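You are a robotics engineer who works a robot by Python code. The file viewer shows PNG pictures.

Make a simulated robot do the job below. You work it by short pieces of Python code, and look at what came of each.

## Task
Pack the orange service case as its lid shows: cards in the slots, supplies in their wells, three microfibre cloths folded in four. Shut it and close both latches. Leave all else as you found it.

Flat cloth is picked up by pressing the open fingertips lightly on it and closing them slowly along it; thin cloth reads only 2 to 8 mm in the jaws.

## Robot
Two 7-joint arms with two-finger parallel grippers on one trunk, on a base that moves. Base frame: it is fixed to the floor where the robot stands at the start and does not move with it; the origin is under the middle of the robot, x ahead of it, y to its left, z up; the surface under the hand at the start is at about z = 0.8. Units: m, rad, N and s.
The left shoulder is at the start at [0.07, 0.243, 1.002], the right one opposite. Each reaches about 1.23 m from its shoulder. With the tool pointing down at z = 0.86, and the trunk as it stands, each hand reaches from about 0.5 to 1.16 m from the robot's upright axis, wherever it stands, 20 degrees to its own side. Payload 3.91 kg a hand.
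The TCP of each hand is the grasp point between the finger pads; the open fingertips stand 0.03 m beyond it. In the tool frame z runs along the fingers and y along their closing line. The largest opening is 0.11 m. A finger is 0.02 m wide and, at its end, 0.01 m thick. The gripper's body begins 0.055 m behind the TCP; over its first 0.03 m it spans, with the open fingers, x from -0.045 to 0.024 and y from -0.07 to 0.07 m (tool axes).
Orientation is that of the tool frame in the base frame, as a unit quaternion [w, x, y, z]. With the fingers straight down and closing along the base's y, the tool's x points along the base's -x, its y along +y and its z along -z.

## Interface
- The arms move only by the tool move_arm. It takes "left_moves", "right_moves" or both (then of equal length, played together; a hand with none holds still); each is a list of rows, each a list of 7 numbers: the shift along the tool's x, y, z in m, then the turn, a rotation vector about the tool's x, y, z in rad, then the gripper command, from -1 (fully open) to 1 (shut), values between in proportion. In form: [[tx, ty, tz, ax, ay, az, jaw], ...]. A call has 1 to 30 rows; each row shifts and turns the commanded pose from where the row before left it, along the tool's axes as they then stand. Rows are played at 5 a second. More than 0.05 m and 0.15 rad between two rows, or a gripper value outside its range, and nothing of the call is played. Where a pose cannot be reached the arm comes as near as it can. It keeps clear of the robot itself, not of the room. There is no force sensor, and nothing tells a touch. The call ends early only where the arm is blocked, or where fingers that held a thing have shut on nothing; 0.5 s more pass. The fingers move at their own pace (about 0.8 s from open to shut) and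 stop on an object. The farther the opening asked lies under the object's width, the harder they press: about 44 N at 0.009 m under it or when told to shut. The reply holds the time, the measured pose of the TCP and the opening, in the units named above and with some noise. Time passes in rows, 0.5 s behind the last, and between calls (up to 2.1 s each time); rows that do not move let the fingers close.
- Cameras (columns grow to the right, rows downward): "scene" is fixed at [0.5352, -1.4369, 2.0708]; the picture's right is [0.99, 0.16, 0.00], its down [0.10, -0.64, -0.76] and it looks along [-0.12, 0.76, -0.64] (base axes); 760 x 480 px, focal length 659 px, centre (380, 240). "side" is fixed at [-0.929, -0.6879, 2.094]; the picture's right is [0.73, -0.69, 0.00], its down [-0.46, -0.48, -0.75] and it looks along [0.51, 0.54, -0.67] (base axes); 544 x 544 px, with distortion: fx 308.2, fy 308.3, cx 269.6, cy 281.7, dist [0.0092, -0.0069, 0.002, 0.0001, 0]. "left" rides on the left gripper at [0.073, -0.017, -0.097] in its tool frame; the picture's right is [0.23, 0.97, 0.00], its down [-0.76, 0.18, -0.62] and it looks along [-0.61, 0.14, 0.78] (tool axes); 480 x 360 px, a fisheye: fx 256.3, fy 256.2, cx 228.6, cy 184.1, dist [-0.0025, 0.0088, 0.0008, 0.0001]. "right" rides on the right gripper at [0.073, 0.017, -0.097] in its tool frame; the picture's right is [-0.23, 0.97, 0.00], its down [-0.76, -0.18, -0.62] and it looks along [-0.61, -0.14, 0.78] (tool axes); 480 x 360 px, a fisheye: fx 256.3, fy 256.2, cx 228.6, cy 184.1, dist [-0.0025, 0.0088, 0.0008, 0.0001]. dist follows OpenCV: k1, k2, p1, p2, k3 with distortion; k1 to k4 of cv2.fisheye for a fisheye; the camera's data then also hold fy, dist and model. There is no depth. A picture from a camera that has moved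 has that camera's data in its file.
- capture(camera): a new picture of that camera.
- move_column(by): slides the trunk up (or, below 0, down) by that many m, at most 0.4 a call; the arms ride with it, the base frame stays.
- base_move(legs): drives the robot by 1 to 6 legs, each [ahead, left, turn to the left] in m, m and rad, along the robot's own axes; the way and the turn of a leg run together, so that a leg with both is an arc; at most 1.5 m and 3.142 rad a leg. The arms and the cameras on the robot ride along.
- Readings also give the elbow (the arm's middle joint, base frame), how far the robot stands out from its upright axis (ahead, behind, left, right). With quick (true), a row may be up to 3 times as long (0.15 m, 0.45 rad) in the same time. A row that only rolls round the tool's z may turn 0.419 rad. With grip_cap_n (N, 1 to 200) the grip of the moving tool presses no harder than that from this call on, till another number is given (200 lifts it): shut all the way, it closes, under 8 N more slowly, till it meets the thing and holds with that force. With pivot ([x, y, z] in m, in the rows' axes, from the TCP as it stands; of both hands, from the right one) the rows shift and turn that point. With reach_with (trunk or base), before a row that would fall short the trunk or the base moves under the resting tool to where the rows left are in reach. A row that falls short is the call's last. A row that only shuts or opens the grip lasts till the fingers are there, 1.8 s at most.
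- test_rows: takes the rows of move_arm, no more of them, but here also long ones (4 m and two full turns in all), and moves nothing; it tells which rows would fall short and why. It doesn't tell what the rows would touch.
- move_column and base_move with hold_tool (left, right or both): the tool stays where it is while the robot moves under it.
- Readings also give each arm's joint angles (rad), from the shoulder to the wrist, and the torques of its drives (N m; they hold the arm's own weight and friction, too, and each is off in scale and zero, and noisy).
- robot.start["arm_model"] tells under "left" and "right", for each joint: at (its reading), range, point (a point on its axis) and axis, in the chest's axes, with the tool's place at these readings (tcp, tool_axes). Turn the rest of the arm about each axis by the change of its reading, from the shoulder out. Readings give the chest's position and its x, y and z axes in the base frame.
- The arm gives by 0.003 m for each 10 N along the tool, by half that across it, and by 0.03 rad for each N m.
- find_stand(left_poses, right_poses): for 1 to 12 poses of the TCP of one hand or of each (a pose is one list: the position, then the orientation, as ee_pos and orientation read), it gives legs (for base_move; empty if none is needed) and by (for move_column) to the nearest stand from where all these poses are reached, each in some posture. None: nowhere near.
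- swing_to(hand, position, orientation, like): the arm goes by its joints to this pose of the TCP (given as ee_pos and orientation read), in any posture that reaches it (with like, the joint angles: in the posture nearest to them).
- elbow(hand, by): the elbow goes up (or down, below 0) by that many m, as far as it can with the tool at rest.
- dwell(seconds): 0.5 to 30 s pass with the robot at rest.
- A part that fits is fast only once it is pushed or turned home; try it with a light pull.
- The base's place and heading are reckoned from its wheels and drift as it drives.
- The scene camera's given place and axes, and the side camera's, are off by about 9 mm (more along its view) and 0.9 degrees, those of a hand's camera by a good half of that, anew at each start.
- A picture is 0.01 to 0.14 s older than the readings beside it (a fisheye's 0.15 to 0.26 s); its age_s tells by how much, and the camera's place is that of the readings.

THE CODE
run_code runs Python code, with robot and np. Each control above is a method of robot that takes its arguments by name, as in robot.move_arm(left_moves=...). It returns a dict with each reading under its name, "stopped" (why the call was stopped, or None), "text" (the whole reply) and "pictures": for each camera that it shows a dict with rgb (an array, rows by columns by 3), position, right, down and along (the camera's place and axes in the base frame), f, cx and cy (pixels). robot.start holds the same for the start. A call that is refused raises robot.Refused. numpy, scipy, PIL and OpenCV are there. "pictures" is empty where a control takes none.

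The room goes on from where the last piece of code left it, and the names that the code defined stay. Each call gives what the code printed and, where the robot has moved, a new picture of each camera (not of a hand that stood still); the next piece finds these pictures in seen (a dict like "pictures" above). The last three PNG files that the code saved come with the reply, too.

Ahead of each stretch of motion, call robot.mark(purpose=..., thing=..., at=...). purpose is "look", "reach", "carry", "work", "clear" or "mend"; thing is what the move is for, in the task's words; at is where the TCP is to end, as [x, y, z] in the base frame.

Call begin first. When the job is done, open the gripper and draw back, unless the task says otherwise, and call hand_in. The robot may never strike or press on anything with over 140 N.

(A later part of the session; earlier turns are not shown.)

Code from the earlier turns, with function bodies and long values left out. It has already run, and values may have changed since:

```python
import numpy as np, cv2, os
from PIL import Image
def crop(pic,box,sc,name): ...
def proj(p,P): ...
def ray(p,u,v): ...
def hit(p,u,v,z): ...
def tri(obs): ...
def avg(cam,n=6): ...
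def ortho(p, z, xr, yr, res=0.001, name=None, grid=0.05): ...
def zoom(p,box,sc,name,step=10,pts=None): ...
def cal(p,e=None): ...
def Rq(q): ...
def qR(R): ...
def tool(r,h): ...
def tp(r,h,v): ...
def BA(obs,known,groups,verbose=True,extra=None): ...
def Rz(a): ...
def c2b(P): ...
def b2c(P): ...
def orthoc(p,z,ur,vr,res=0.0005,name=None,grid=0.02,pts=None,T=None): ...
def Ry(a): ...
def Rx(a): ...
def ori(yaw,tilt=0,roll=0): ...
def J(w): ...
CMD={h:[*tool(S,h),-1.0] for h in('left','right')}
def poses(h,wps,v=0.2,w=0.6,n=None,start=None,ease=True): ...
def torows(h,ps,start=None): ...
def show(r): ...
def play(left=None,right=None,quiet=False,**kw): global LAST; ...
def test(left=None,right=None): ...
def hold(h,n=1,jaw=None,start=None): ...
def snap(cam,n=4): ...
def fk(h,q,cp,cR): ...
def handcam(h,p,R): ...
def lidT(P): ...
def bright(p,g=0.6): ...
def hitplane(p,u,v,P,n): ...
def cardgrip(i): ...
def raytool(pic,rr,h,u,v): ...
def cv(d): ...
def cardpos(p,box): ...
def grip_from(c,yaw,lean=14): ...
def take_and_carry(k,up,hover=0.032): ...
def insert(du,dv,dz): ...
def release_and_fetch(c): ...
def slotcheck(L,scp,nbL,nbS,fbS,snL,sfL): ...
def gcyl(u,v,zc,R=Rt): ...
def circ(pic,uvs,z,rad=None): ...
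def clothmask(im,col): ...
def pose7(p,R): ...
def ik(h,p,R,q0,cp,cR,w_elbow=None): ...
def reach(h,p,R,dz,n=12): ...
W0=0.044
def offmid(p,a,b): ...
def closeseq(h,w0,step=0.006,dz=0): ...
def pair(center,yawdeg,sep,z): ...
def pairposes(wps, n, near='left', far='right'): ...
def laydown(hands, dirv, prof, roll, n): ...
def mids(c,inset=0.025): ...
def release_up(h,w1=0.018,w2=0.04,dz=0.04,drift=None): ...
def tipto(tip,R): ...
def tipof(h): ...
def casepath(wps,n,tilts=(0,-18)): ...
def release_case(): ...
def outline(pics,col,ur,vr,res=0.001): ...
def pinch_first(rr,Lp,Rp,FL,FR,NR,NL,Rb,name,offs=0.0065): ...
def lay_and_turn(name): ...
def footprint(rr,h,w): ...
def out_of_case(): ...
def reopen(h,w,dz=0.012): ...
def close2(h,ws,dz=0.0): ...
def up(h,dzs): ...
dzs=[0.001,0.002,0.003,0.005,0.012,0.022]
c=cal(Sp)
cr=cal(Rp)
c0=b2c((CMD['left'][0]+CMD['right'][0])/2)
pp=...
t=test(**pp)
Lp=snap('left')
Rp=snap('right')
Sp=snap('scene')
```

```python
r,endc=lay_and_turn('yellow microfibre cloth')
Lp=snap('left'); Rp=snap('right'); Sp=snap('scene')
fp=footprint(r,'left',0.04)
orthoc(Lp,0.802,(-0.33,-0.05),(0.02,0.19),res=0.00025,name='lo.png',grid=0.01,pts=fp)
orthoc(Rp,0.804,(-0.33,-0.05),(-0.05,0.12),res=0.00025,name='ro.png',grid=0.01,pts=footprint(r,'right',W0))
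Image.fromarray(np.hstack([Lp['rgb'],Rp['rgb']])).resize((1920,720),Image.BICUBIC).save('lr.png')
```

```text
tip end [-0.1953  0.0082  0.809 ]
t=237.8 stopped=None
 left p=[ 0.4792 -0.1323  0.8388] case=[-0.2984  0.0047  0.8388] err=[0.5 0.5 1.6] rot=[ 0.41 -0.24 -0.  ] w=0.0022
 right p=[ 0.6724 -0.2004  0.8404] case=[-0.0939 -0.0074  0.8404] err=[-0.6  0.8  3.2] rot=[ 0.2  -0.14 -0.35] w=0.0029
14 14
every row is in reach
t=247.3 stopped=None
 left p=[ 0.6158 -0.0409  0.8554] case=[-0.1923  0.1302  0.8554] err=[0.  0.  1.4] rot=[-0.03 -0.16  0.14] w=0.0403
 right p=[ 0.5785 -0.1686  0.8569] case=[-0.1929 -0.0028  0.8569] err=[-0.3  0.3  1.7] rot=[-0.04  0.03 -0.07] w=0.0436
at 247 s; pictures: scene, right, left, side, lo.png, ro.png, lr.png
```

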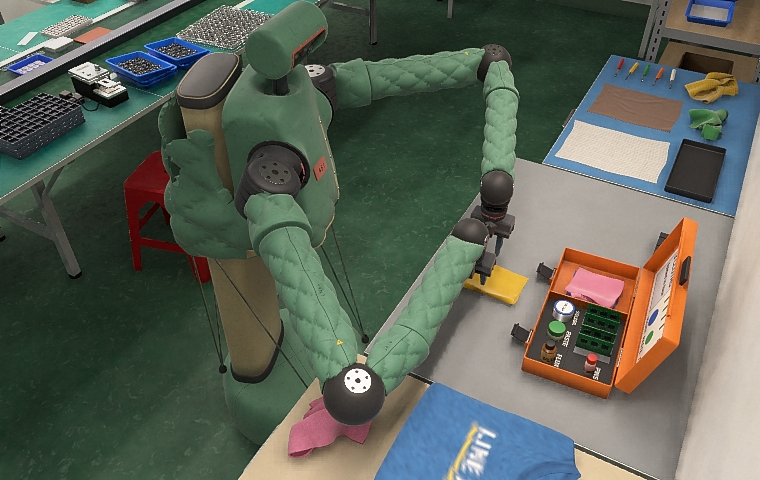

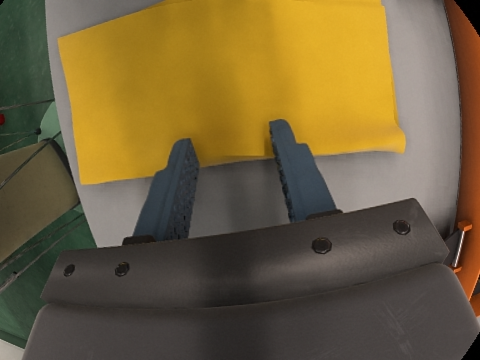

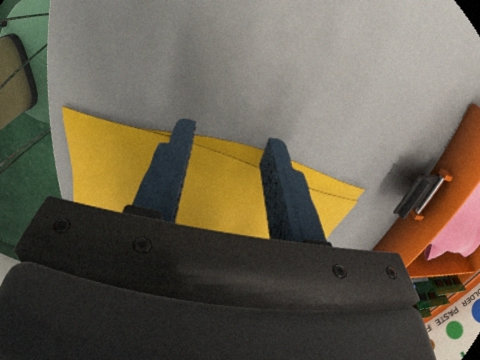

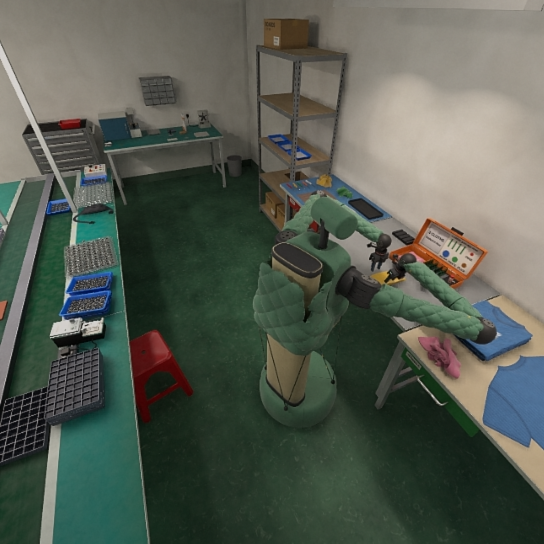

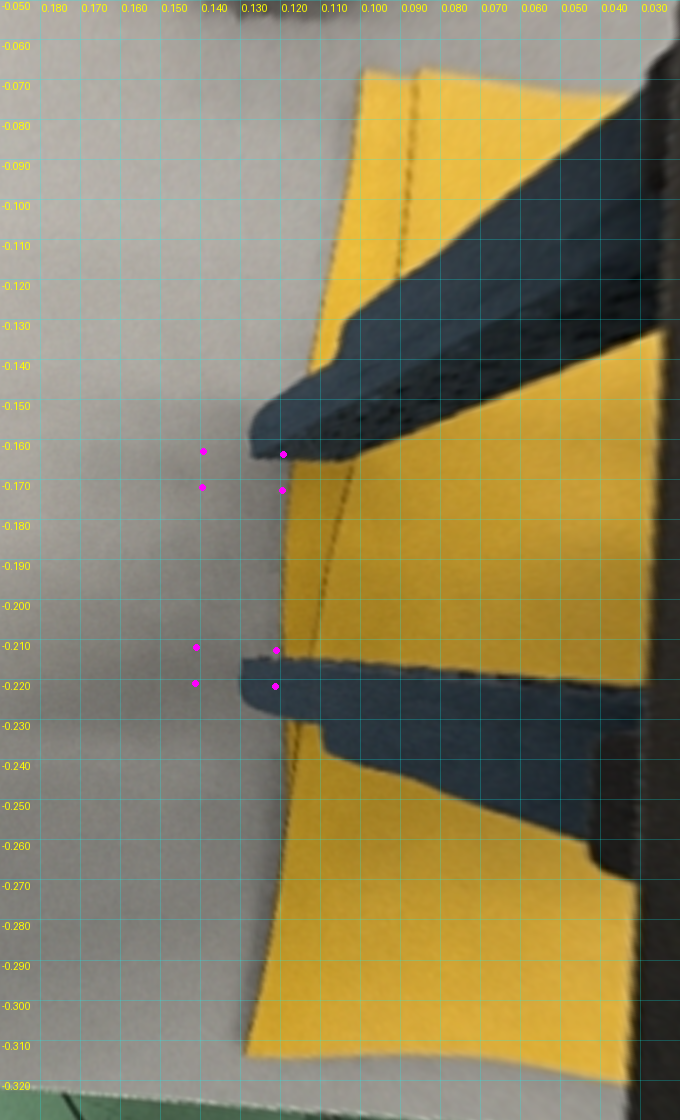

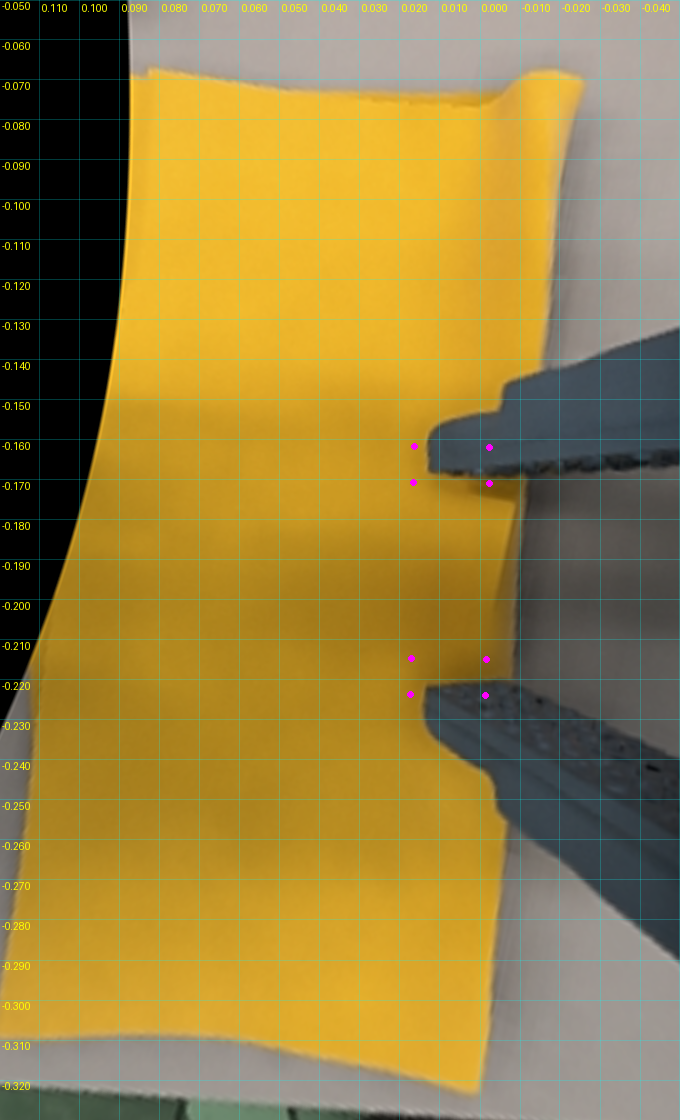

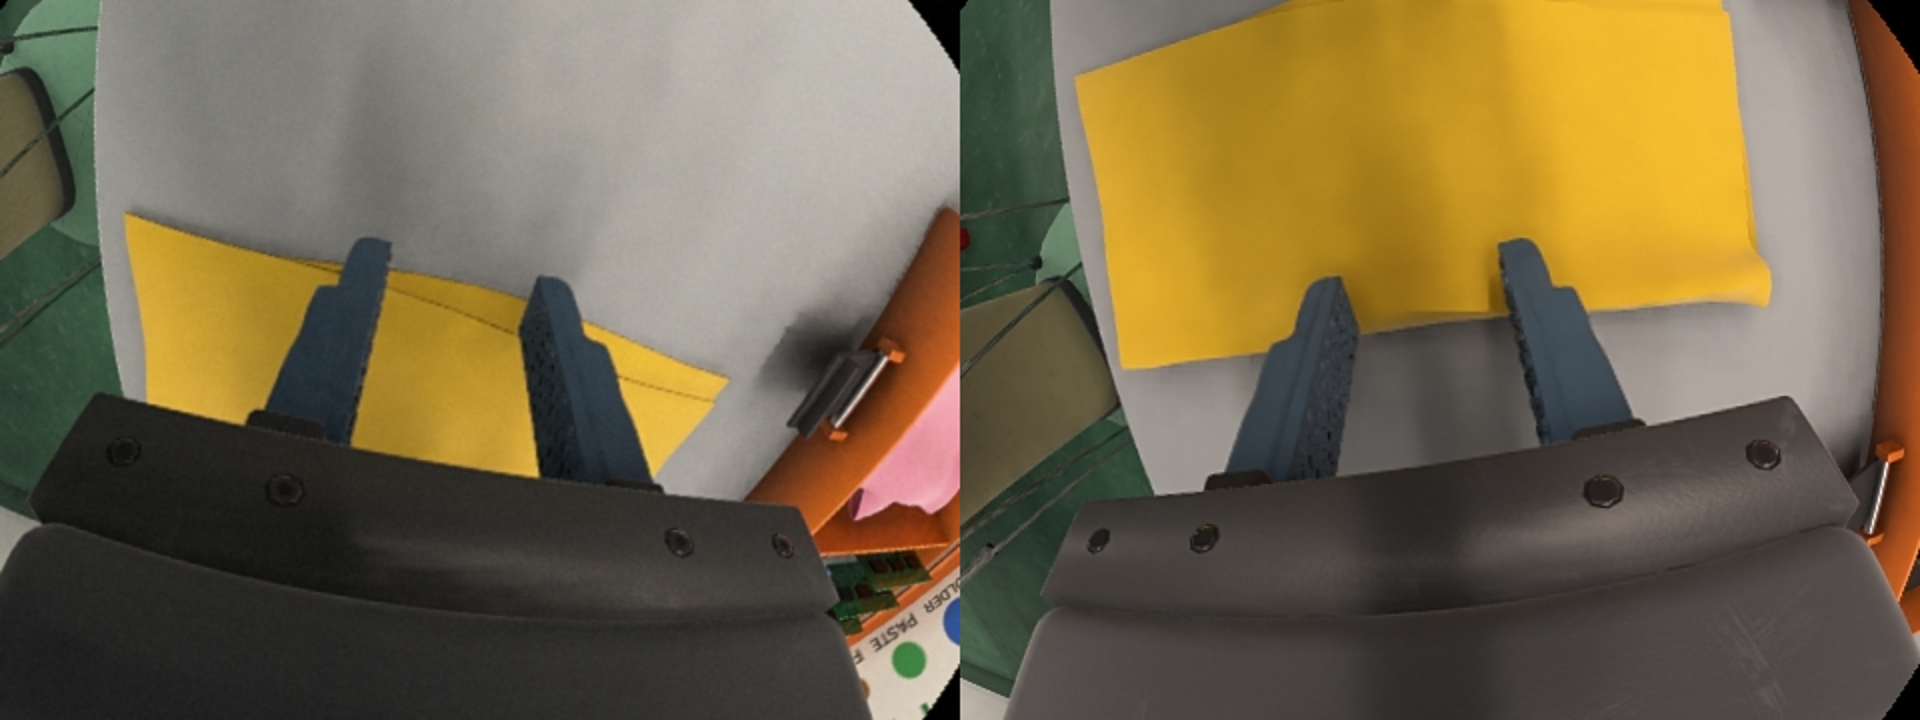

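```python
RL=ori(-113,0); RR_=ori(-108.5,-20)
a=tipto(c2b([-0.1895,0.1200,0.7980]),RL); a1=tipto(c2b([-0.1897,0.1203,0.808]),RL)
b=tipto(c2b([-0.1945,0.0075,0.8005]),RR_); b1=tipto(c2b([-0.1945,0.0075,0.810]),RR_)
lp=poses('left',[(a1,RL,J(0.037)),(a,RL,J(0.037))],n=6); rp=poses('right',[(b1,RR_),(b,RR_)],n=6)
robot.mark(purpose='reach',thing='yellow microfibre cloth',at=a.tolist())
r=play(left=lp,right=rp)
Lp=snap('left'); Rp=snap('right')
fp=footprint(r,'left',r['left_grip_width']); print(np.array(fp).round(4))
orthoc(Lp,0.802,(-0.28,-0.10),(0.04,0.19),res=0.0002,name='lo.png',grid=0.01,pts=fp)
Image.fromarray(np.hstack([Lp['rgb'],Rp['rgb']])).resize((1920,720),Image.BICUBIC).save('lr.png')
```

```text
t=249.0 stopped=None
 left p=[ 0.6158 -0.0524  0.8314] case=[-0.1892  0.1192  0.8314] err=[ 0.1 -0.9  3.4] rot=[ 0.06 -0.1   0.  ] w=0.0374
 right p=[ 0.5763 -0.167   0.8331] case=[-0.1955 -0.0019  0.8331] err=[-0.3  1.   4.4] rot=[-0.31 -0.07  0.03] w=0.0436
[[-0.2179  0.1126  0.8014]
 [-0.209   0.1115  0.8014]
 [-0.1719  0.107   0.8014]
 [-0.1629  0.1059  0.8014]
 [-0.2155  0.1324  0.8014]
 [-0.2066  0.1313  0.8014]
 [-0.1694  0.1268  0.8014]
 [-0.1605  0.1257  0.8014]]
at 249 s; pictures: scene, right, left, side, lo.png, lr.png
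```

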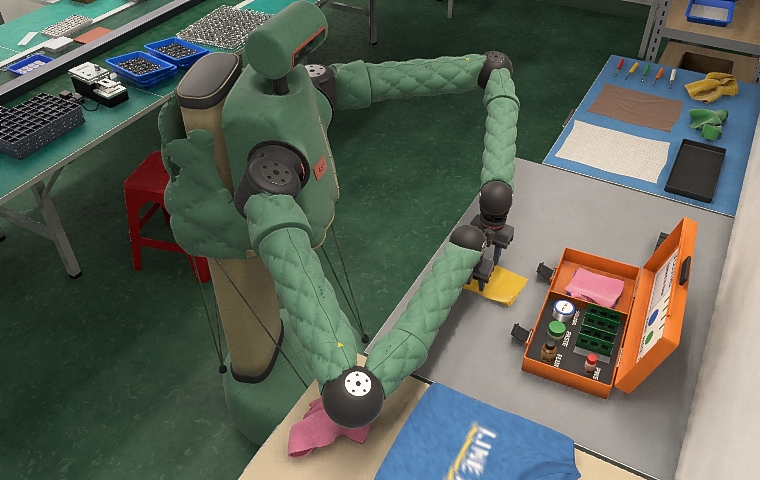

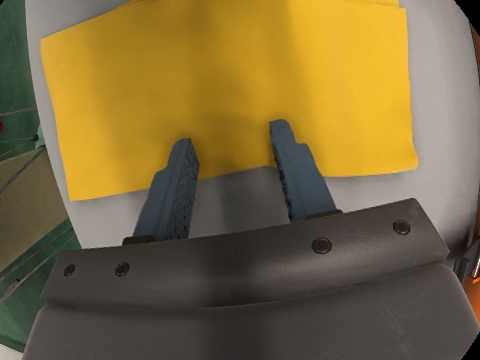

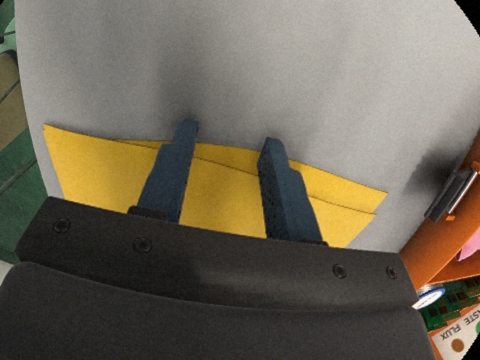

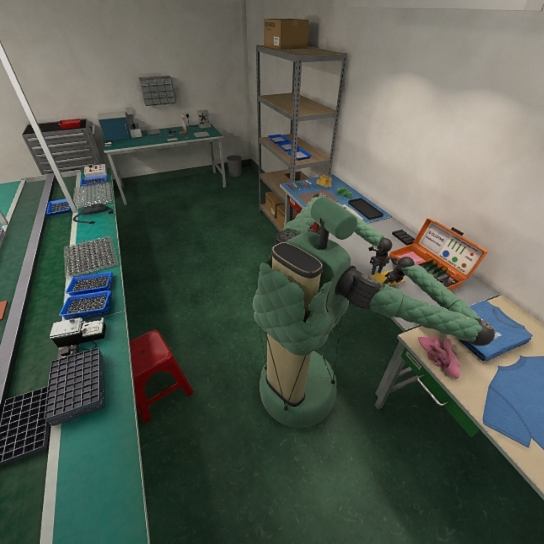

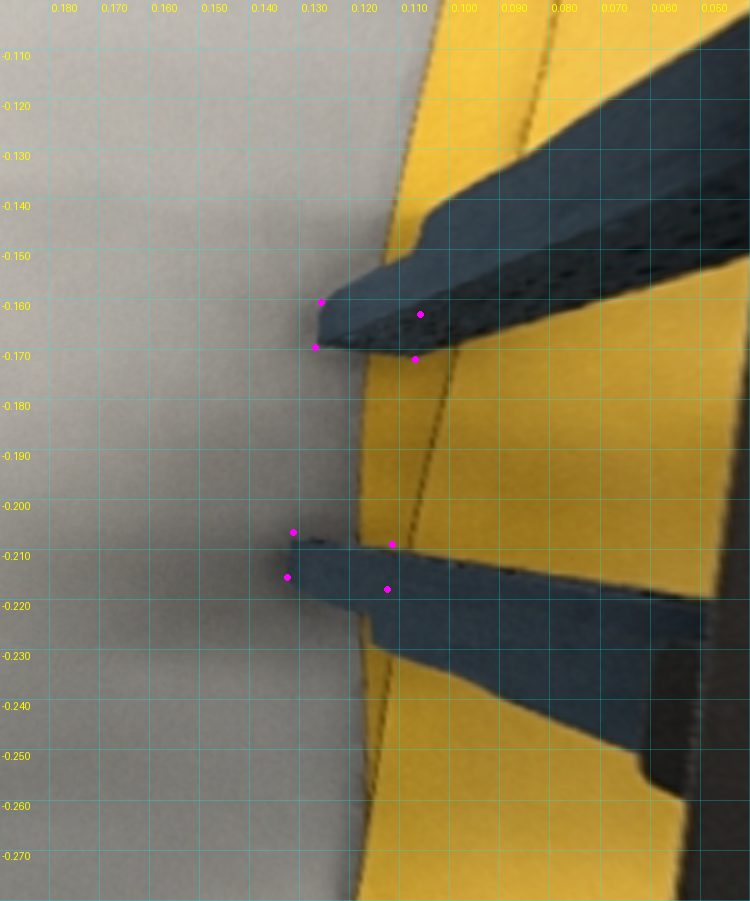

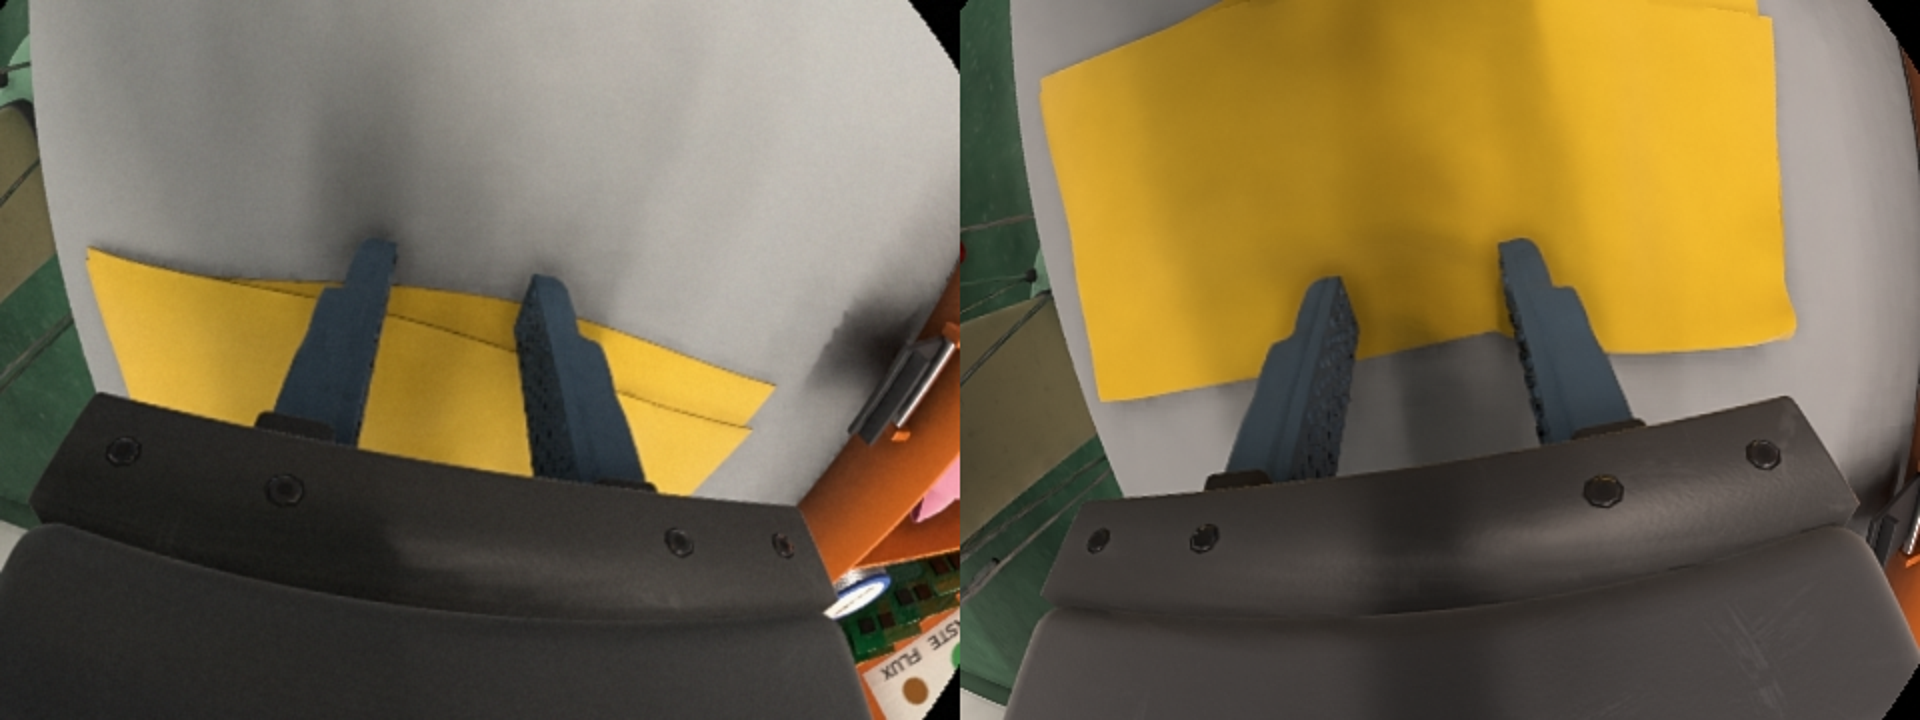

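```python
robot.mark(purpose='work',thing='yellow microfibre cloth (second fold)',at=CMD['left'][0].tolist())
lp=closeseq('left',0.037,step=0.0048); rp=closeseq('right',W0); print(len(lp),len(rp))
r=play(left=lp,right=rp,grip_cap_n=30)
Lp=snap('left'); Rp=snap('right')
orthoc(Lp,0.802,(-0.33,-0.05),(0.0,0.19),res=0.0003,name='lo.png',grid=0.01)
orthoc(Rp,0.804,(-0.33,-0.05),(-0.05,0.12),res=0.0003,name='ro.png',grid=0.01)
Image.fromarray(np.hstack([Lp['rgb'],Rp['rgb']])).resize((1920,720),Image.BICUBIC).save('lr.png')
```

```text
8 8
t=252.4 stopped=None
 left p=[ 0.6156 -0.0527  0.8314] case=[-0.1893  0.1189  0.8314] err=[-0.1 -1.2  3.4] rot=[ 0.13 -0.19  0.26] w=0.0022
 right p=[ 0.5761 -0.1675  0.8331] case=[-0.1955 -0.0024  0.8331] err=[-0.5  0.5  4.4] rot=[-0.2   0.25 -0.27] w=0.0022
at 252 s; pictures: scene, right, left, side, lo.png, ro.png, lr.png
```

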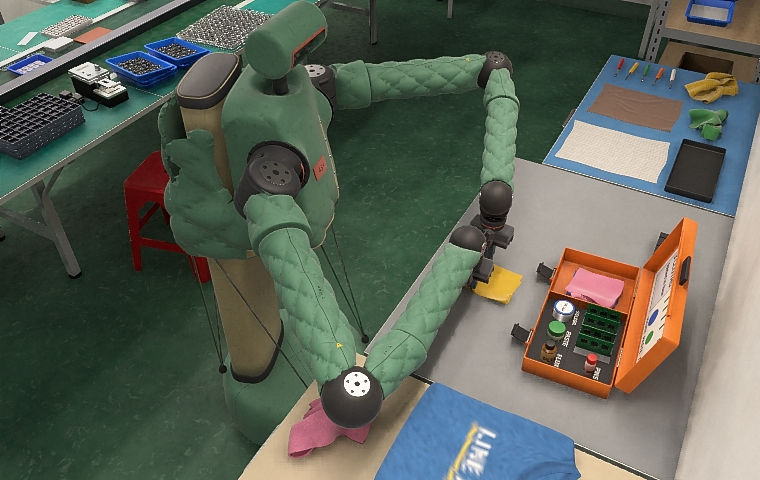

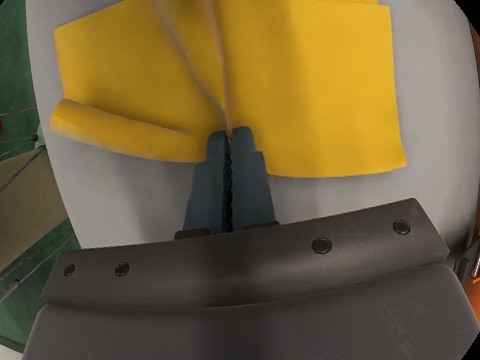

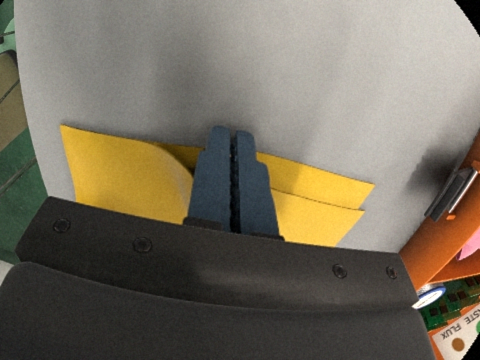

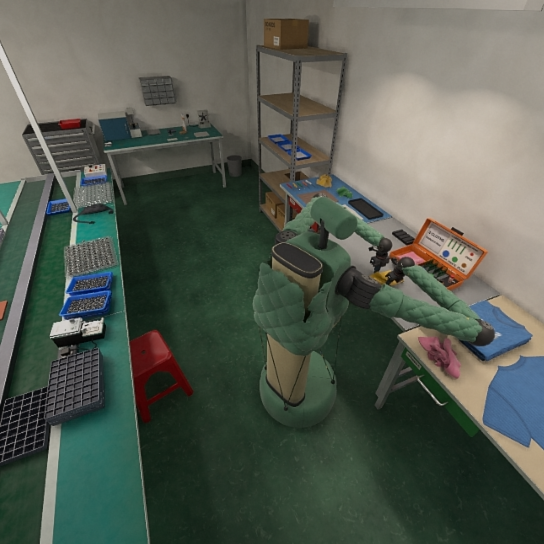

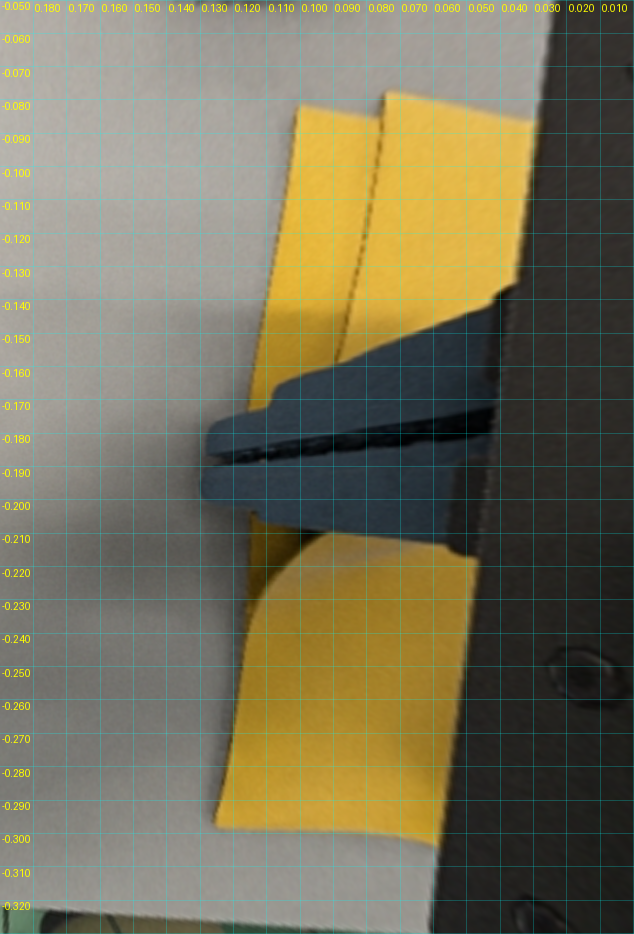

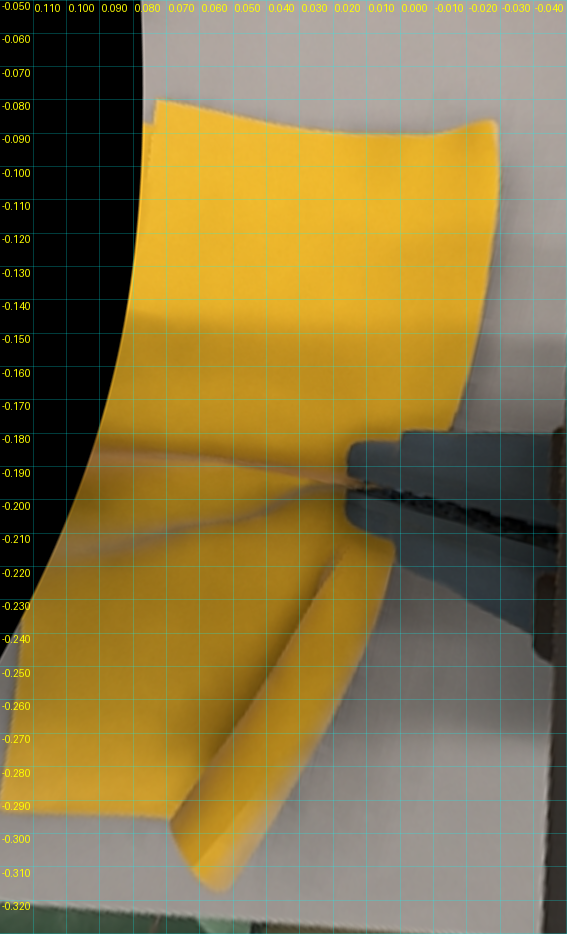

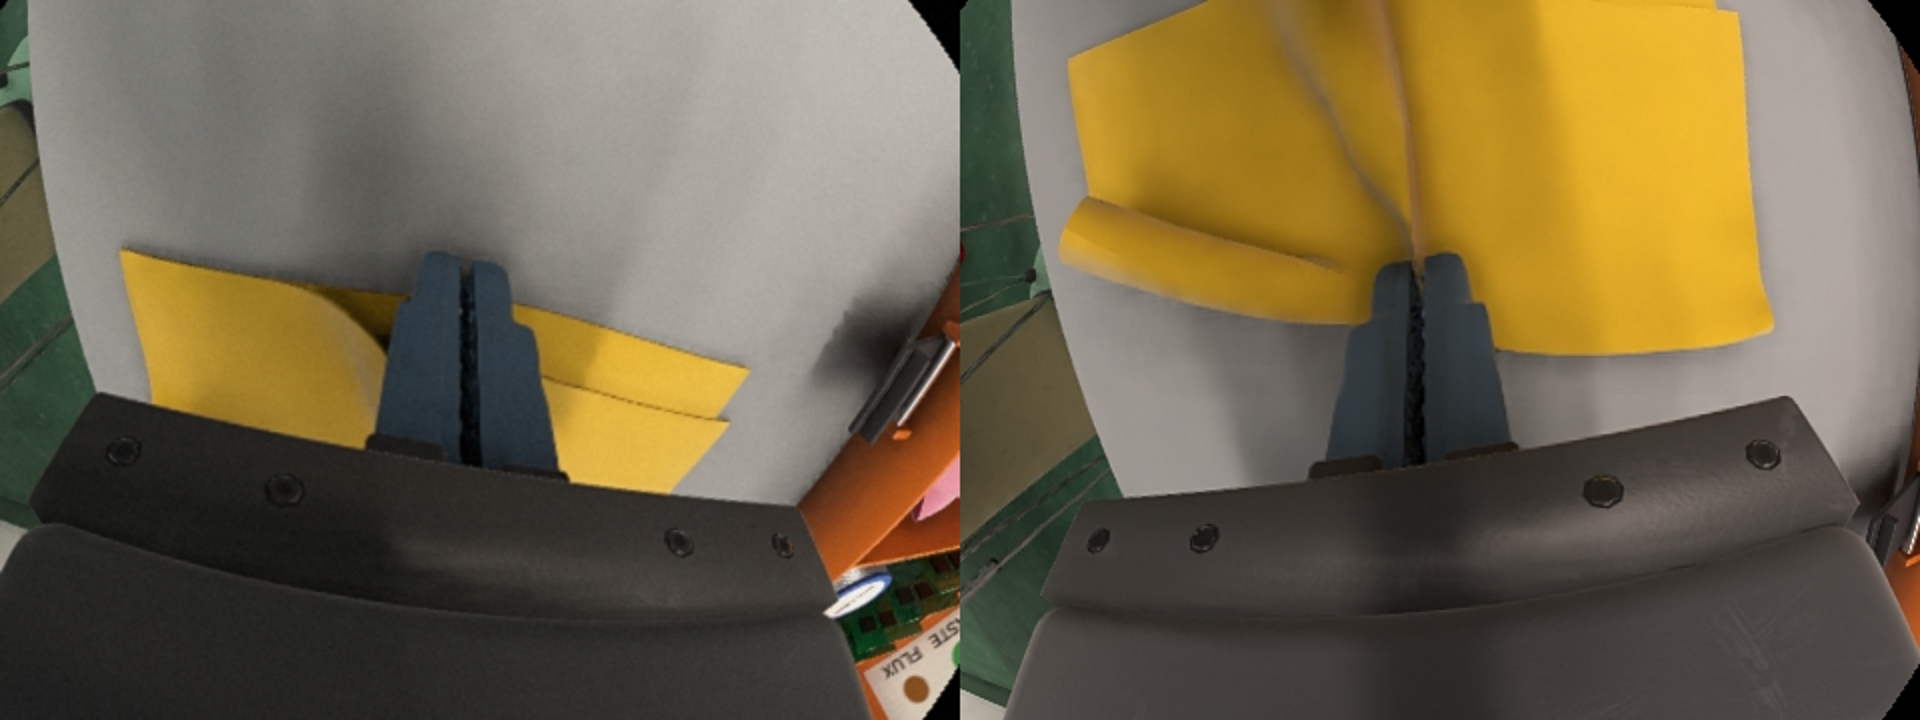

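```python
tl=b2c(tipof('left')); tr=b2c(tipof('right')); print(tl,tr)
dLR=np.array([-0.001,-0.111,0.0025])
ps=casepath([(-0.1905,0.121,0.85,0),(-0.187,0.132,0.91,0),(-0.165,0.152,0.950,0)],10,tilts=(0,-19))
test(**ps)
robot.mark(purpose='work',thing='yellow microfibre cloth (second fold)',at=ps['left'][-1][0].tolist())
r=play(**ps)
Lp=snap('left'); Rp=snap('right'); Sp=snap('scene'); Dp=snap('side')
Image.fromarray(np.hstack([Lp['rgb'],Rp['rgb']])).resize((1920,720),Image.BICUBIC).save('lr.png')
zoom(Sp,(440,190,640,360),6,'s.png'); zoom(Dp,(350,220,450,310),9,'d.png')
```

```text
[-0.1895  0.12    0.798 ] [-0.1945  0.0075  0.8005]
every row is in reach
t=255.3 stopped=None
 left p=[ 0.6483 -0.0276  0.9813] case=[-0.1648  0.152   0.9813] err=[ 0.2 -0.1  1.3] rot=[ 0.16 -0.02  0.07] w=0.0022
 right p=[ 0.6132 -0.1418  0.9822] case=[-0.167   0.0326  0.9822] err=[-0.6  1.5  1.3] rot=[-0.39 -0.13  0.05] w=0.0022
at 256 s; pictures: scene, right, left, side, lr.png, s.png, d.png
```

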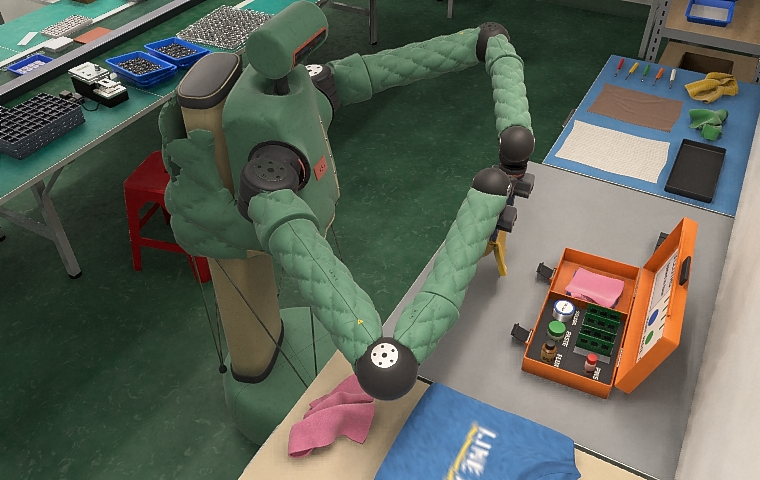

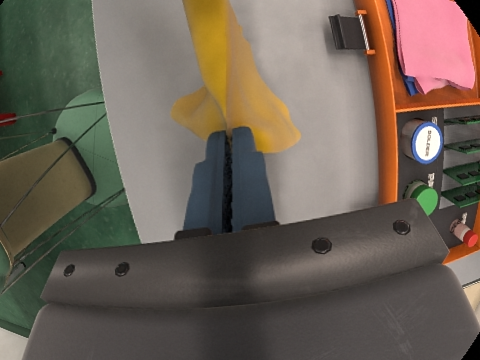

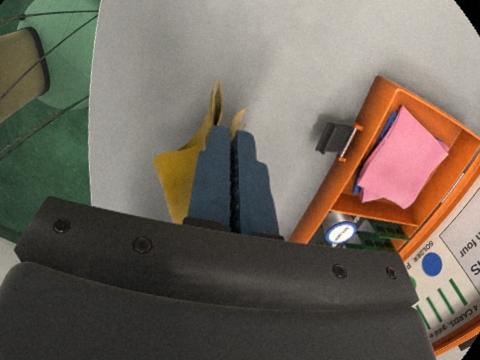

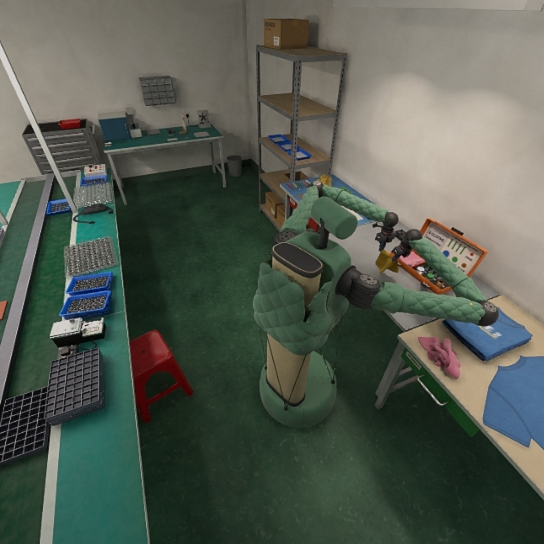

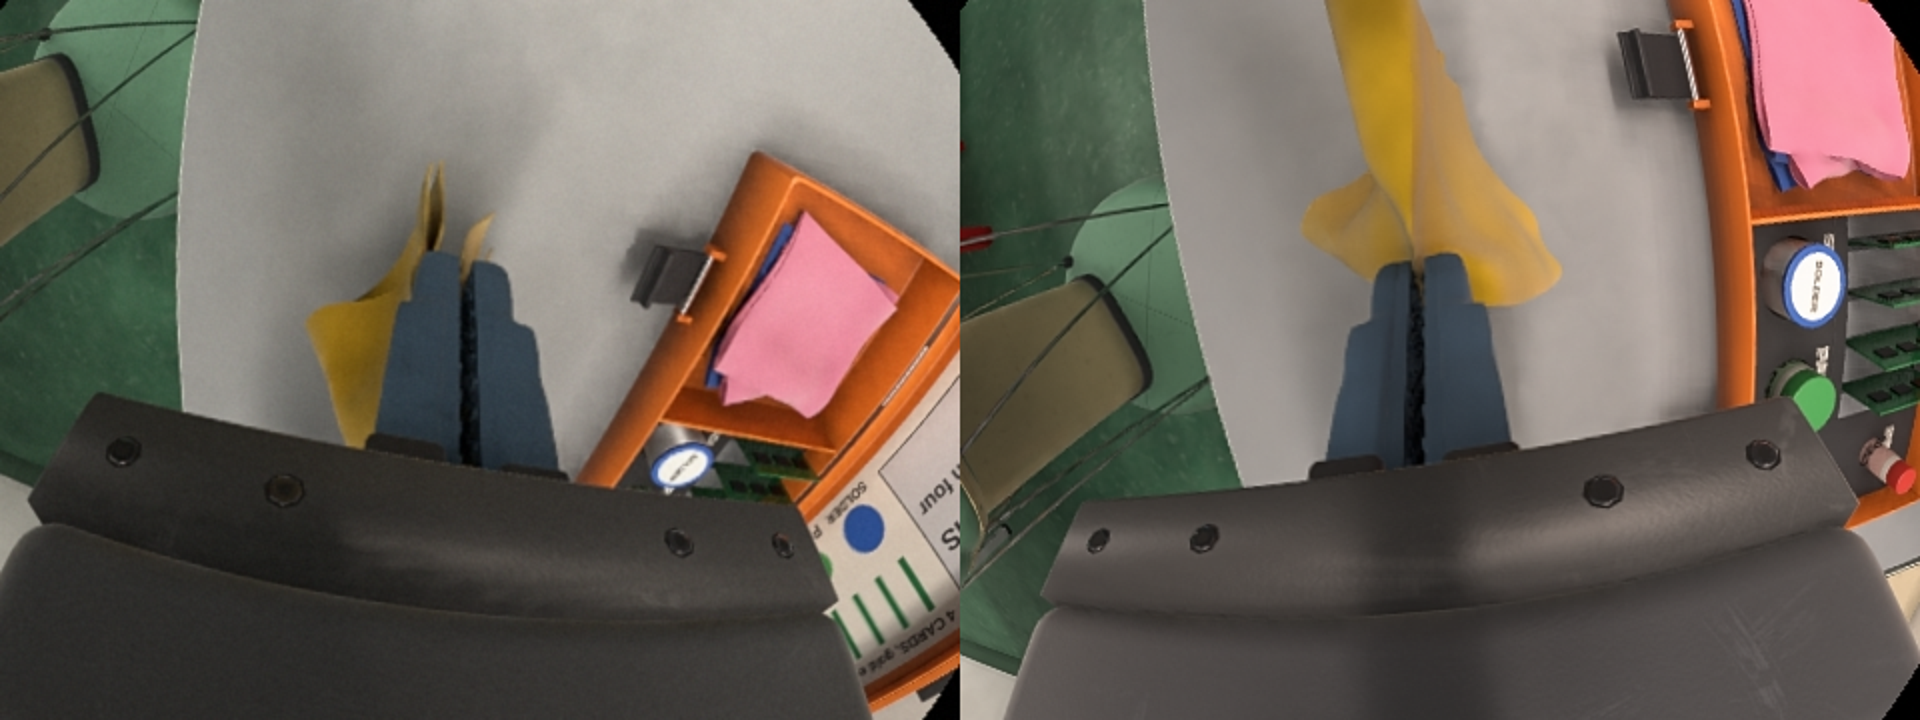

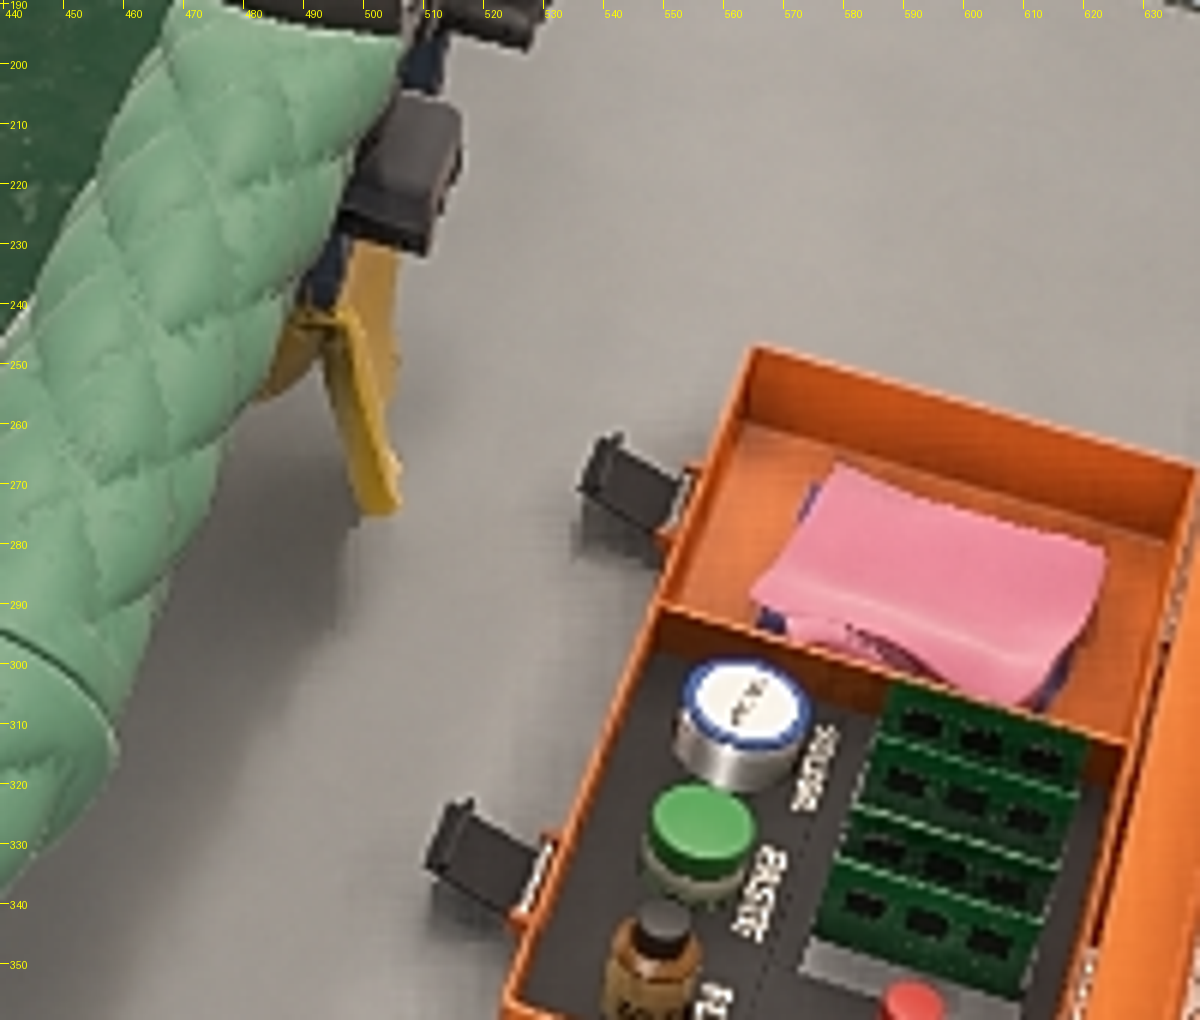

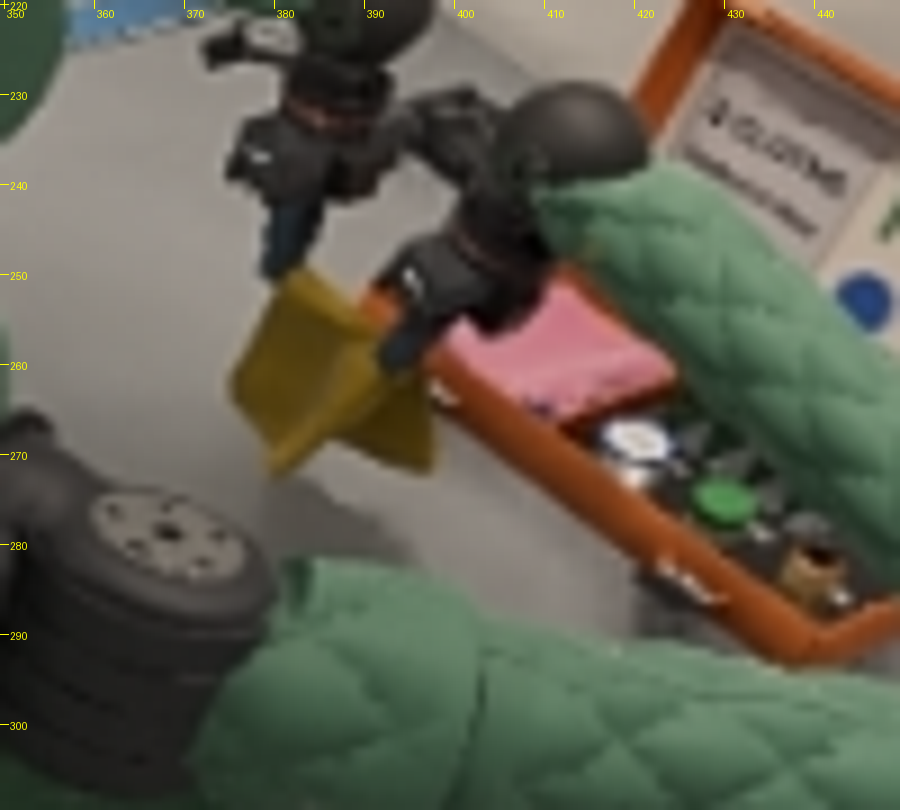

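```python
cL,cR,cS,cD=cal(Lp),cal(Rp),cal(Sp),cal(Dp)
def T3(obs):
    P=tri(obs); P=P[0] if isinstance(P,tuple) else P
    return b2c(P).round(4),[np.round(np.array(proj(c,P)).ravel()-[u,v],1) for c,u,v in obs]
print('far crease corner',T3([(cS,502.5,274.5),(cD,397,271.5)]))
print('far crease corner',T3([(cS,505.5,273),(cD,397,271),(cR,299,135)]))
print('near crease corner',T3([(cD,379,271.5),(cL,155,158),(cR,172,110)]))
print('near left corner',T3([(cD,374.5,261.5),(cL,218,82)]))
print(b2c(tipof('left')),b2c(tipof('right')))
```

```text
far crease corner (array([-0.1224,  0.0206,  0.8612]), [array([-0.1,  0.1]), array([-0. , -0.1])])
far crease corner (array([-0.1157,  0.0239,  0.8633]), [array([-0.1,  1. ]), array([ 0.5, -0.4]), array([-3.9, -1.7])])
near crease corner (array([-0.2237,  0.0691,  0.8624]), [array([0.1, 0. ]), array([0.6, 0.1]), array([-1. , -0.2])])
near left corner (array([-0.1775,  0.1606,  0.8605]), [array([ 0.2, -0. ]), array([-0.6, -0.9])])
[-0.165  0.152  0.95 ] [-0.166   0.041   0.9525]
at 256 s; pictures: none, as the robot has not moved
```

```python
W=[(-0.09,0.177,0.956,0),(-0.03,0.183,0.947,3),(0.02,0.183,0.915,7),(0.07,0.182,0.884,10),(0.118,0.178,0.858,9),(0.148,0.176,0.838,8)]
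ps=casepath(W,24,tilts=(0,-18))
t=test(**ps)
robot.mark(purpose='carry',thing='yellow microfibre cloth',at=ps['left'][-1][0].tolist())
r=play(**ps)
Lp=snap('left'); Rp=snap('right'); Sp=snap('scene'); 
Image.fromarray(np.hstack([Lp['rgb'],Rp['rgb']])).resize((1920,720),Image.BICUBIC).save('lr.png')
```

```text
every row is in reach
t=261.2 stopped=None
 left p=[ 0.9601 -0.0916  0.8693] case=[0.1526 0.1766 0.8693] err=[0.5 0.5 1.6] rot=[0.12 0.09 0.02] w=0.0022
 right p=[ 0.9249 -0.2056  0.8709] case=[0.1502 0.0573 0.8709] err=[-0.3  1.7  2.1] rot=[-0.33 -0.13 -0.01] w=0.0022
at 261 s; pictures: scene, right, left, side, lr.png
```

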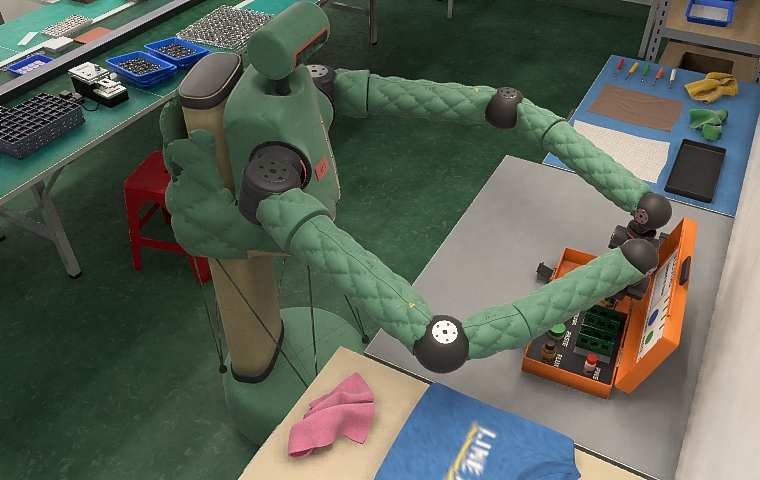

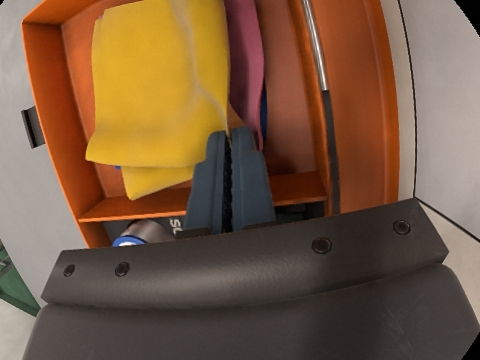

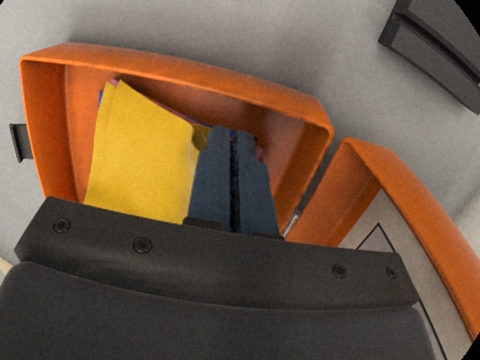

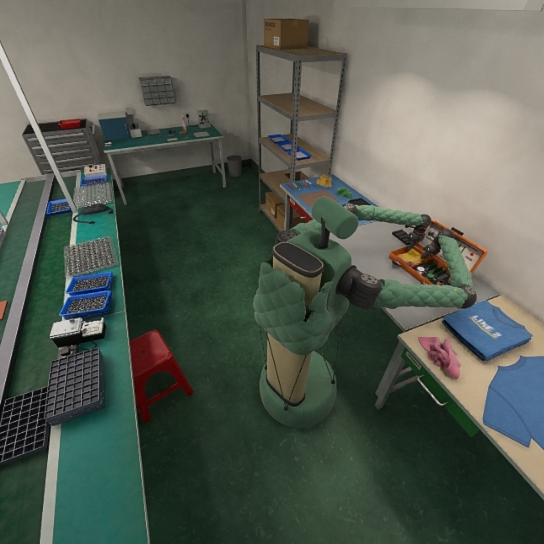

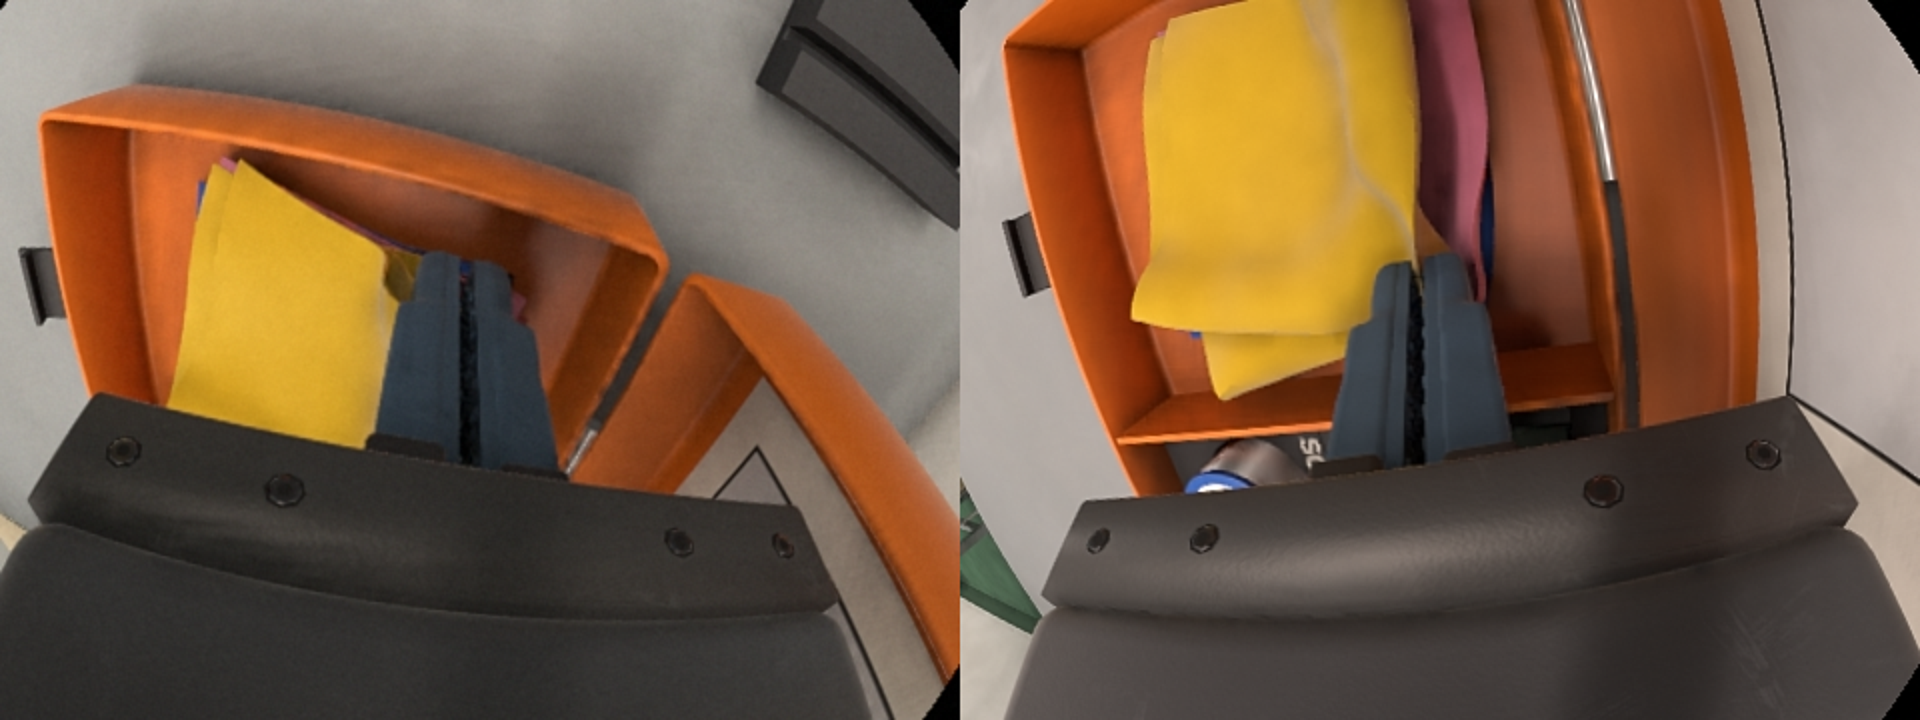

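```python
def out_of_case2():
    rel=release_case(); out={}
    for h,t in(('left',0),('right',-18)):
        p,R,j=rel[h][-1]; c=b2c(p+0.03*R[:,2])
        R1=ori(-106.03,t)
        w=[(tipto(c2b([c[0]-0.02,c[1]+0.002,0.91]),R1),R1,J(0.035)),(tipto(c2b([c[0]-0.075,c[1]+0.012,0.955]),R1),R1,J(W0))]
        out[h]=rel[h]+poses(h,w,start=rel[h][-1],n=6)
    return out
ps=out_of_case2(); test(**ps)
robot.mark(purpose='clear',thing='yellow microfibre cloth',at=ps['left'][-1][0].tolist())
r=play(**ps)
Lp=snap('left'); Rp=snap('right'); Sp=snap('scene',8); Dp=snap('side',8)
Image.fromarray(np.hstack([Lp['rgb'],Rp['rgb']])).resize((1920,720),Image.BICUBIC).save('lr.png')
zoom(Sp,(500,200,710,410),5.5,'s.png'); zoom(Dp,(380,205,500,305),9,'d.png')
```

```text
every row is in reach
t=264.4 stopped=None
 left p=[ 0.8888 -0.059   0.9869] case=[0.075  0.1882 0.9869] err=[0.1 0.2 1.9] rot=[-0.16  0.02 -0.02] w=0.0443
 right p=[ 0.8533 -0.1725  0.9869] case=[0.0723 0.0694 0.9869] err=[-1.2  2.   3.4] rot=[-0.36 -0.12 -0.03] w=0.0425
at 264 s; pictures: scene, right, left, side, lr.png, s.png, d.png
```

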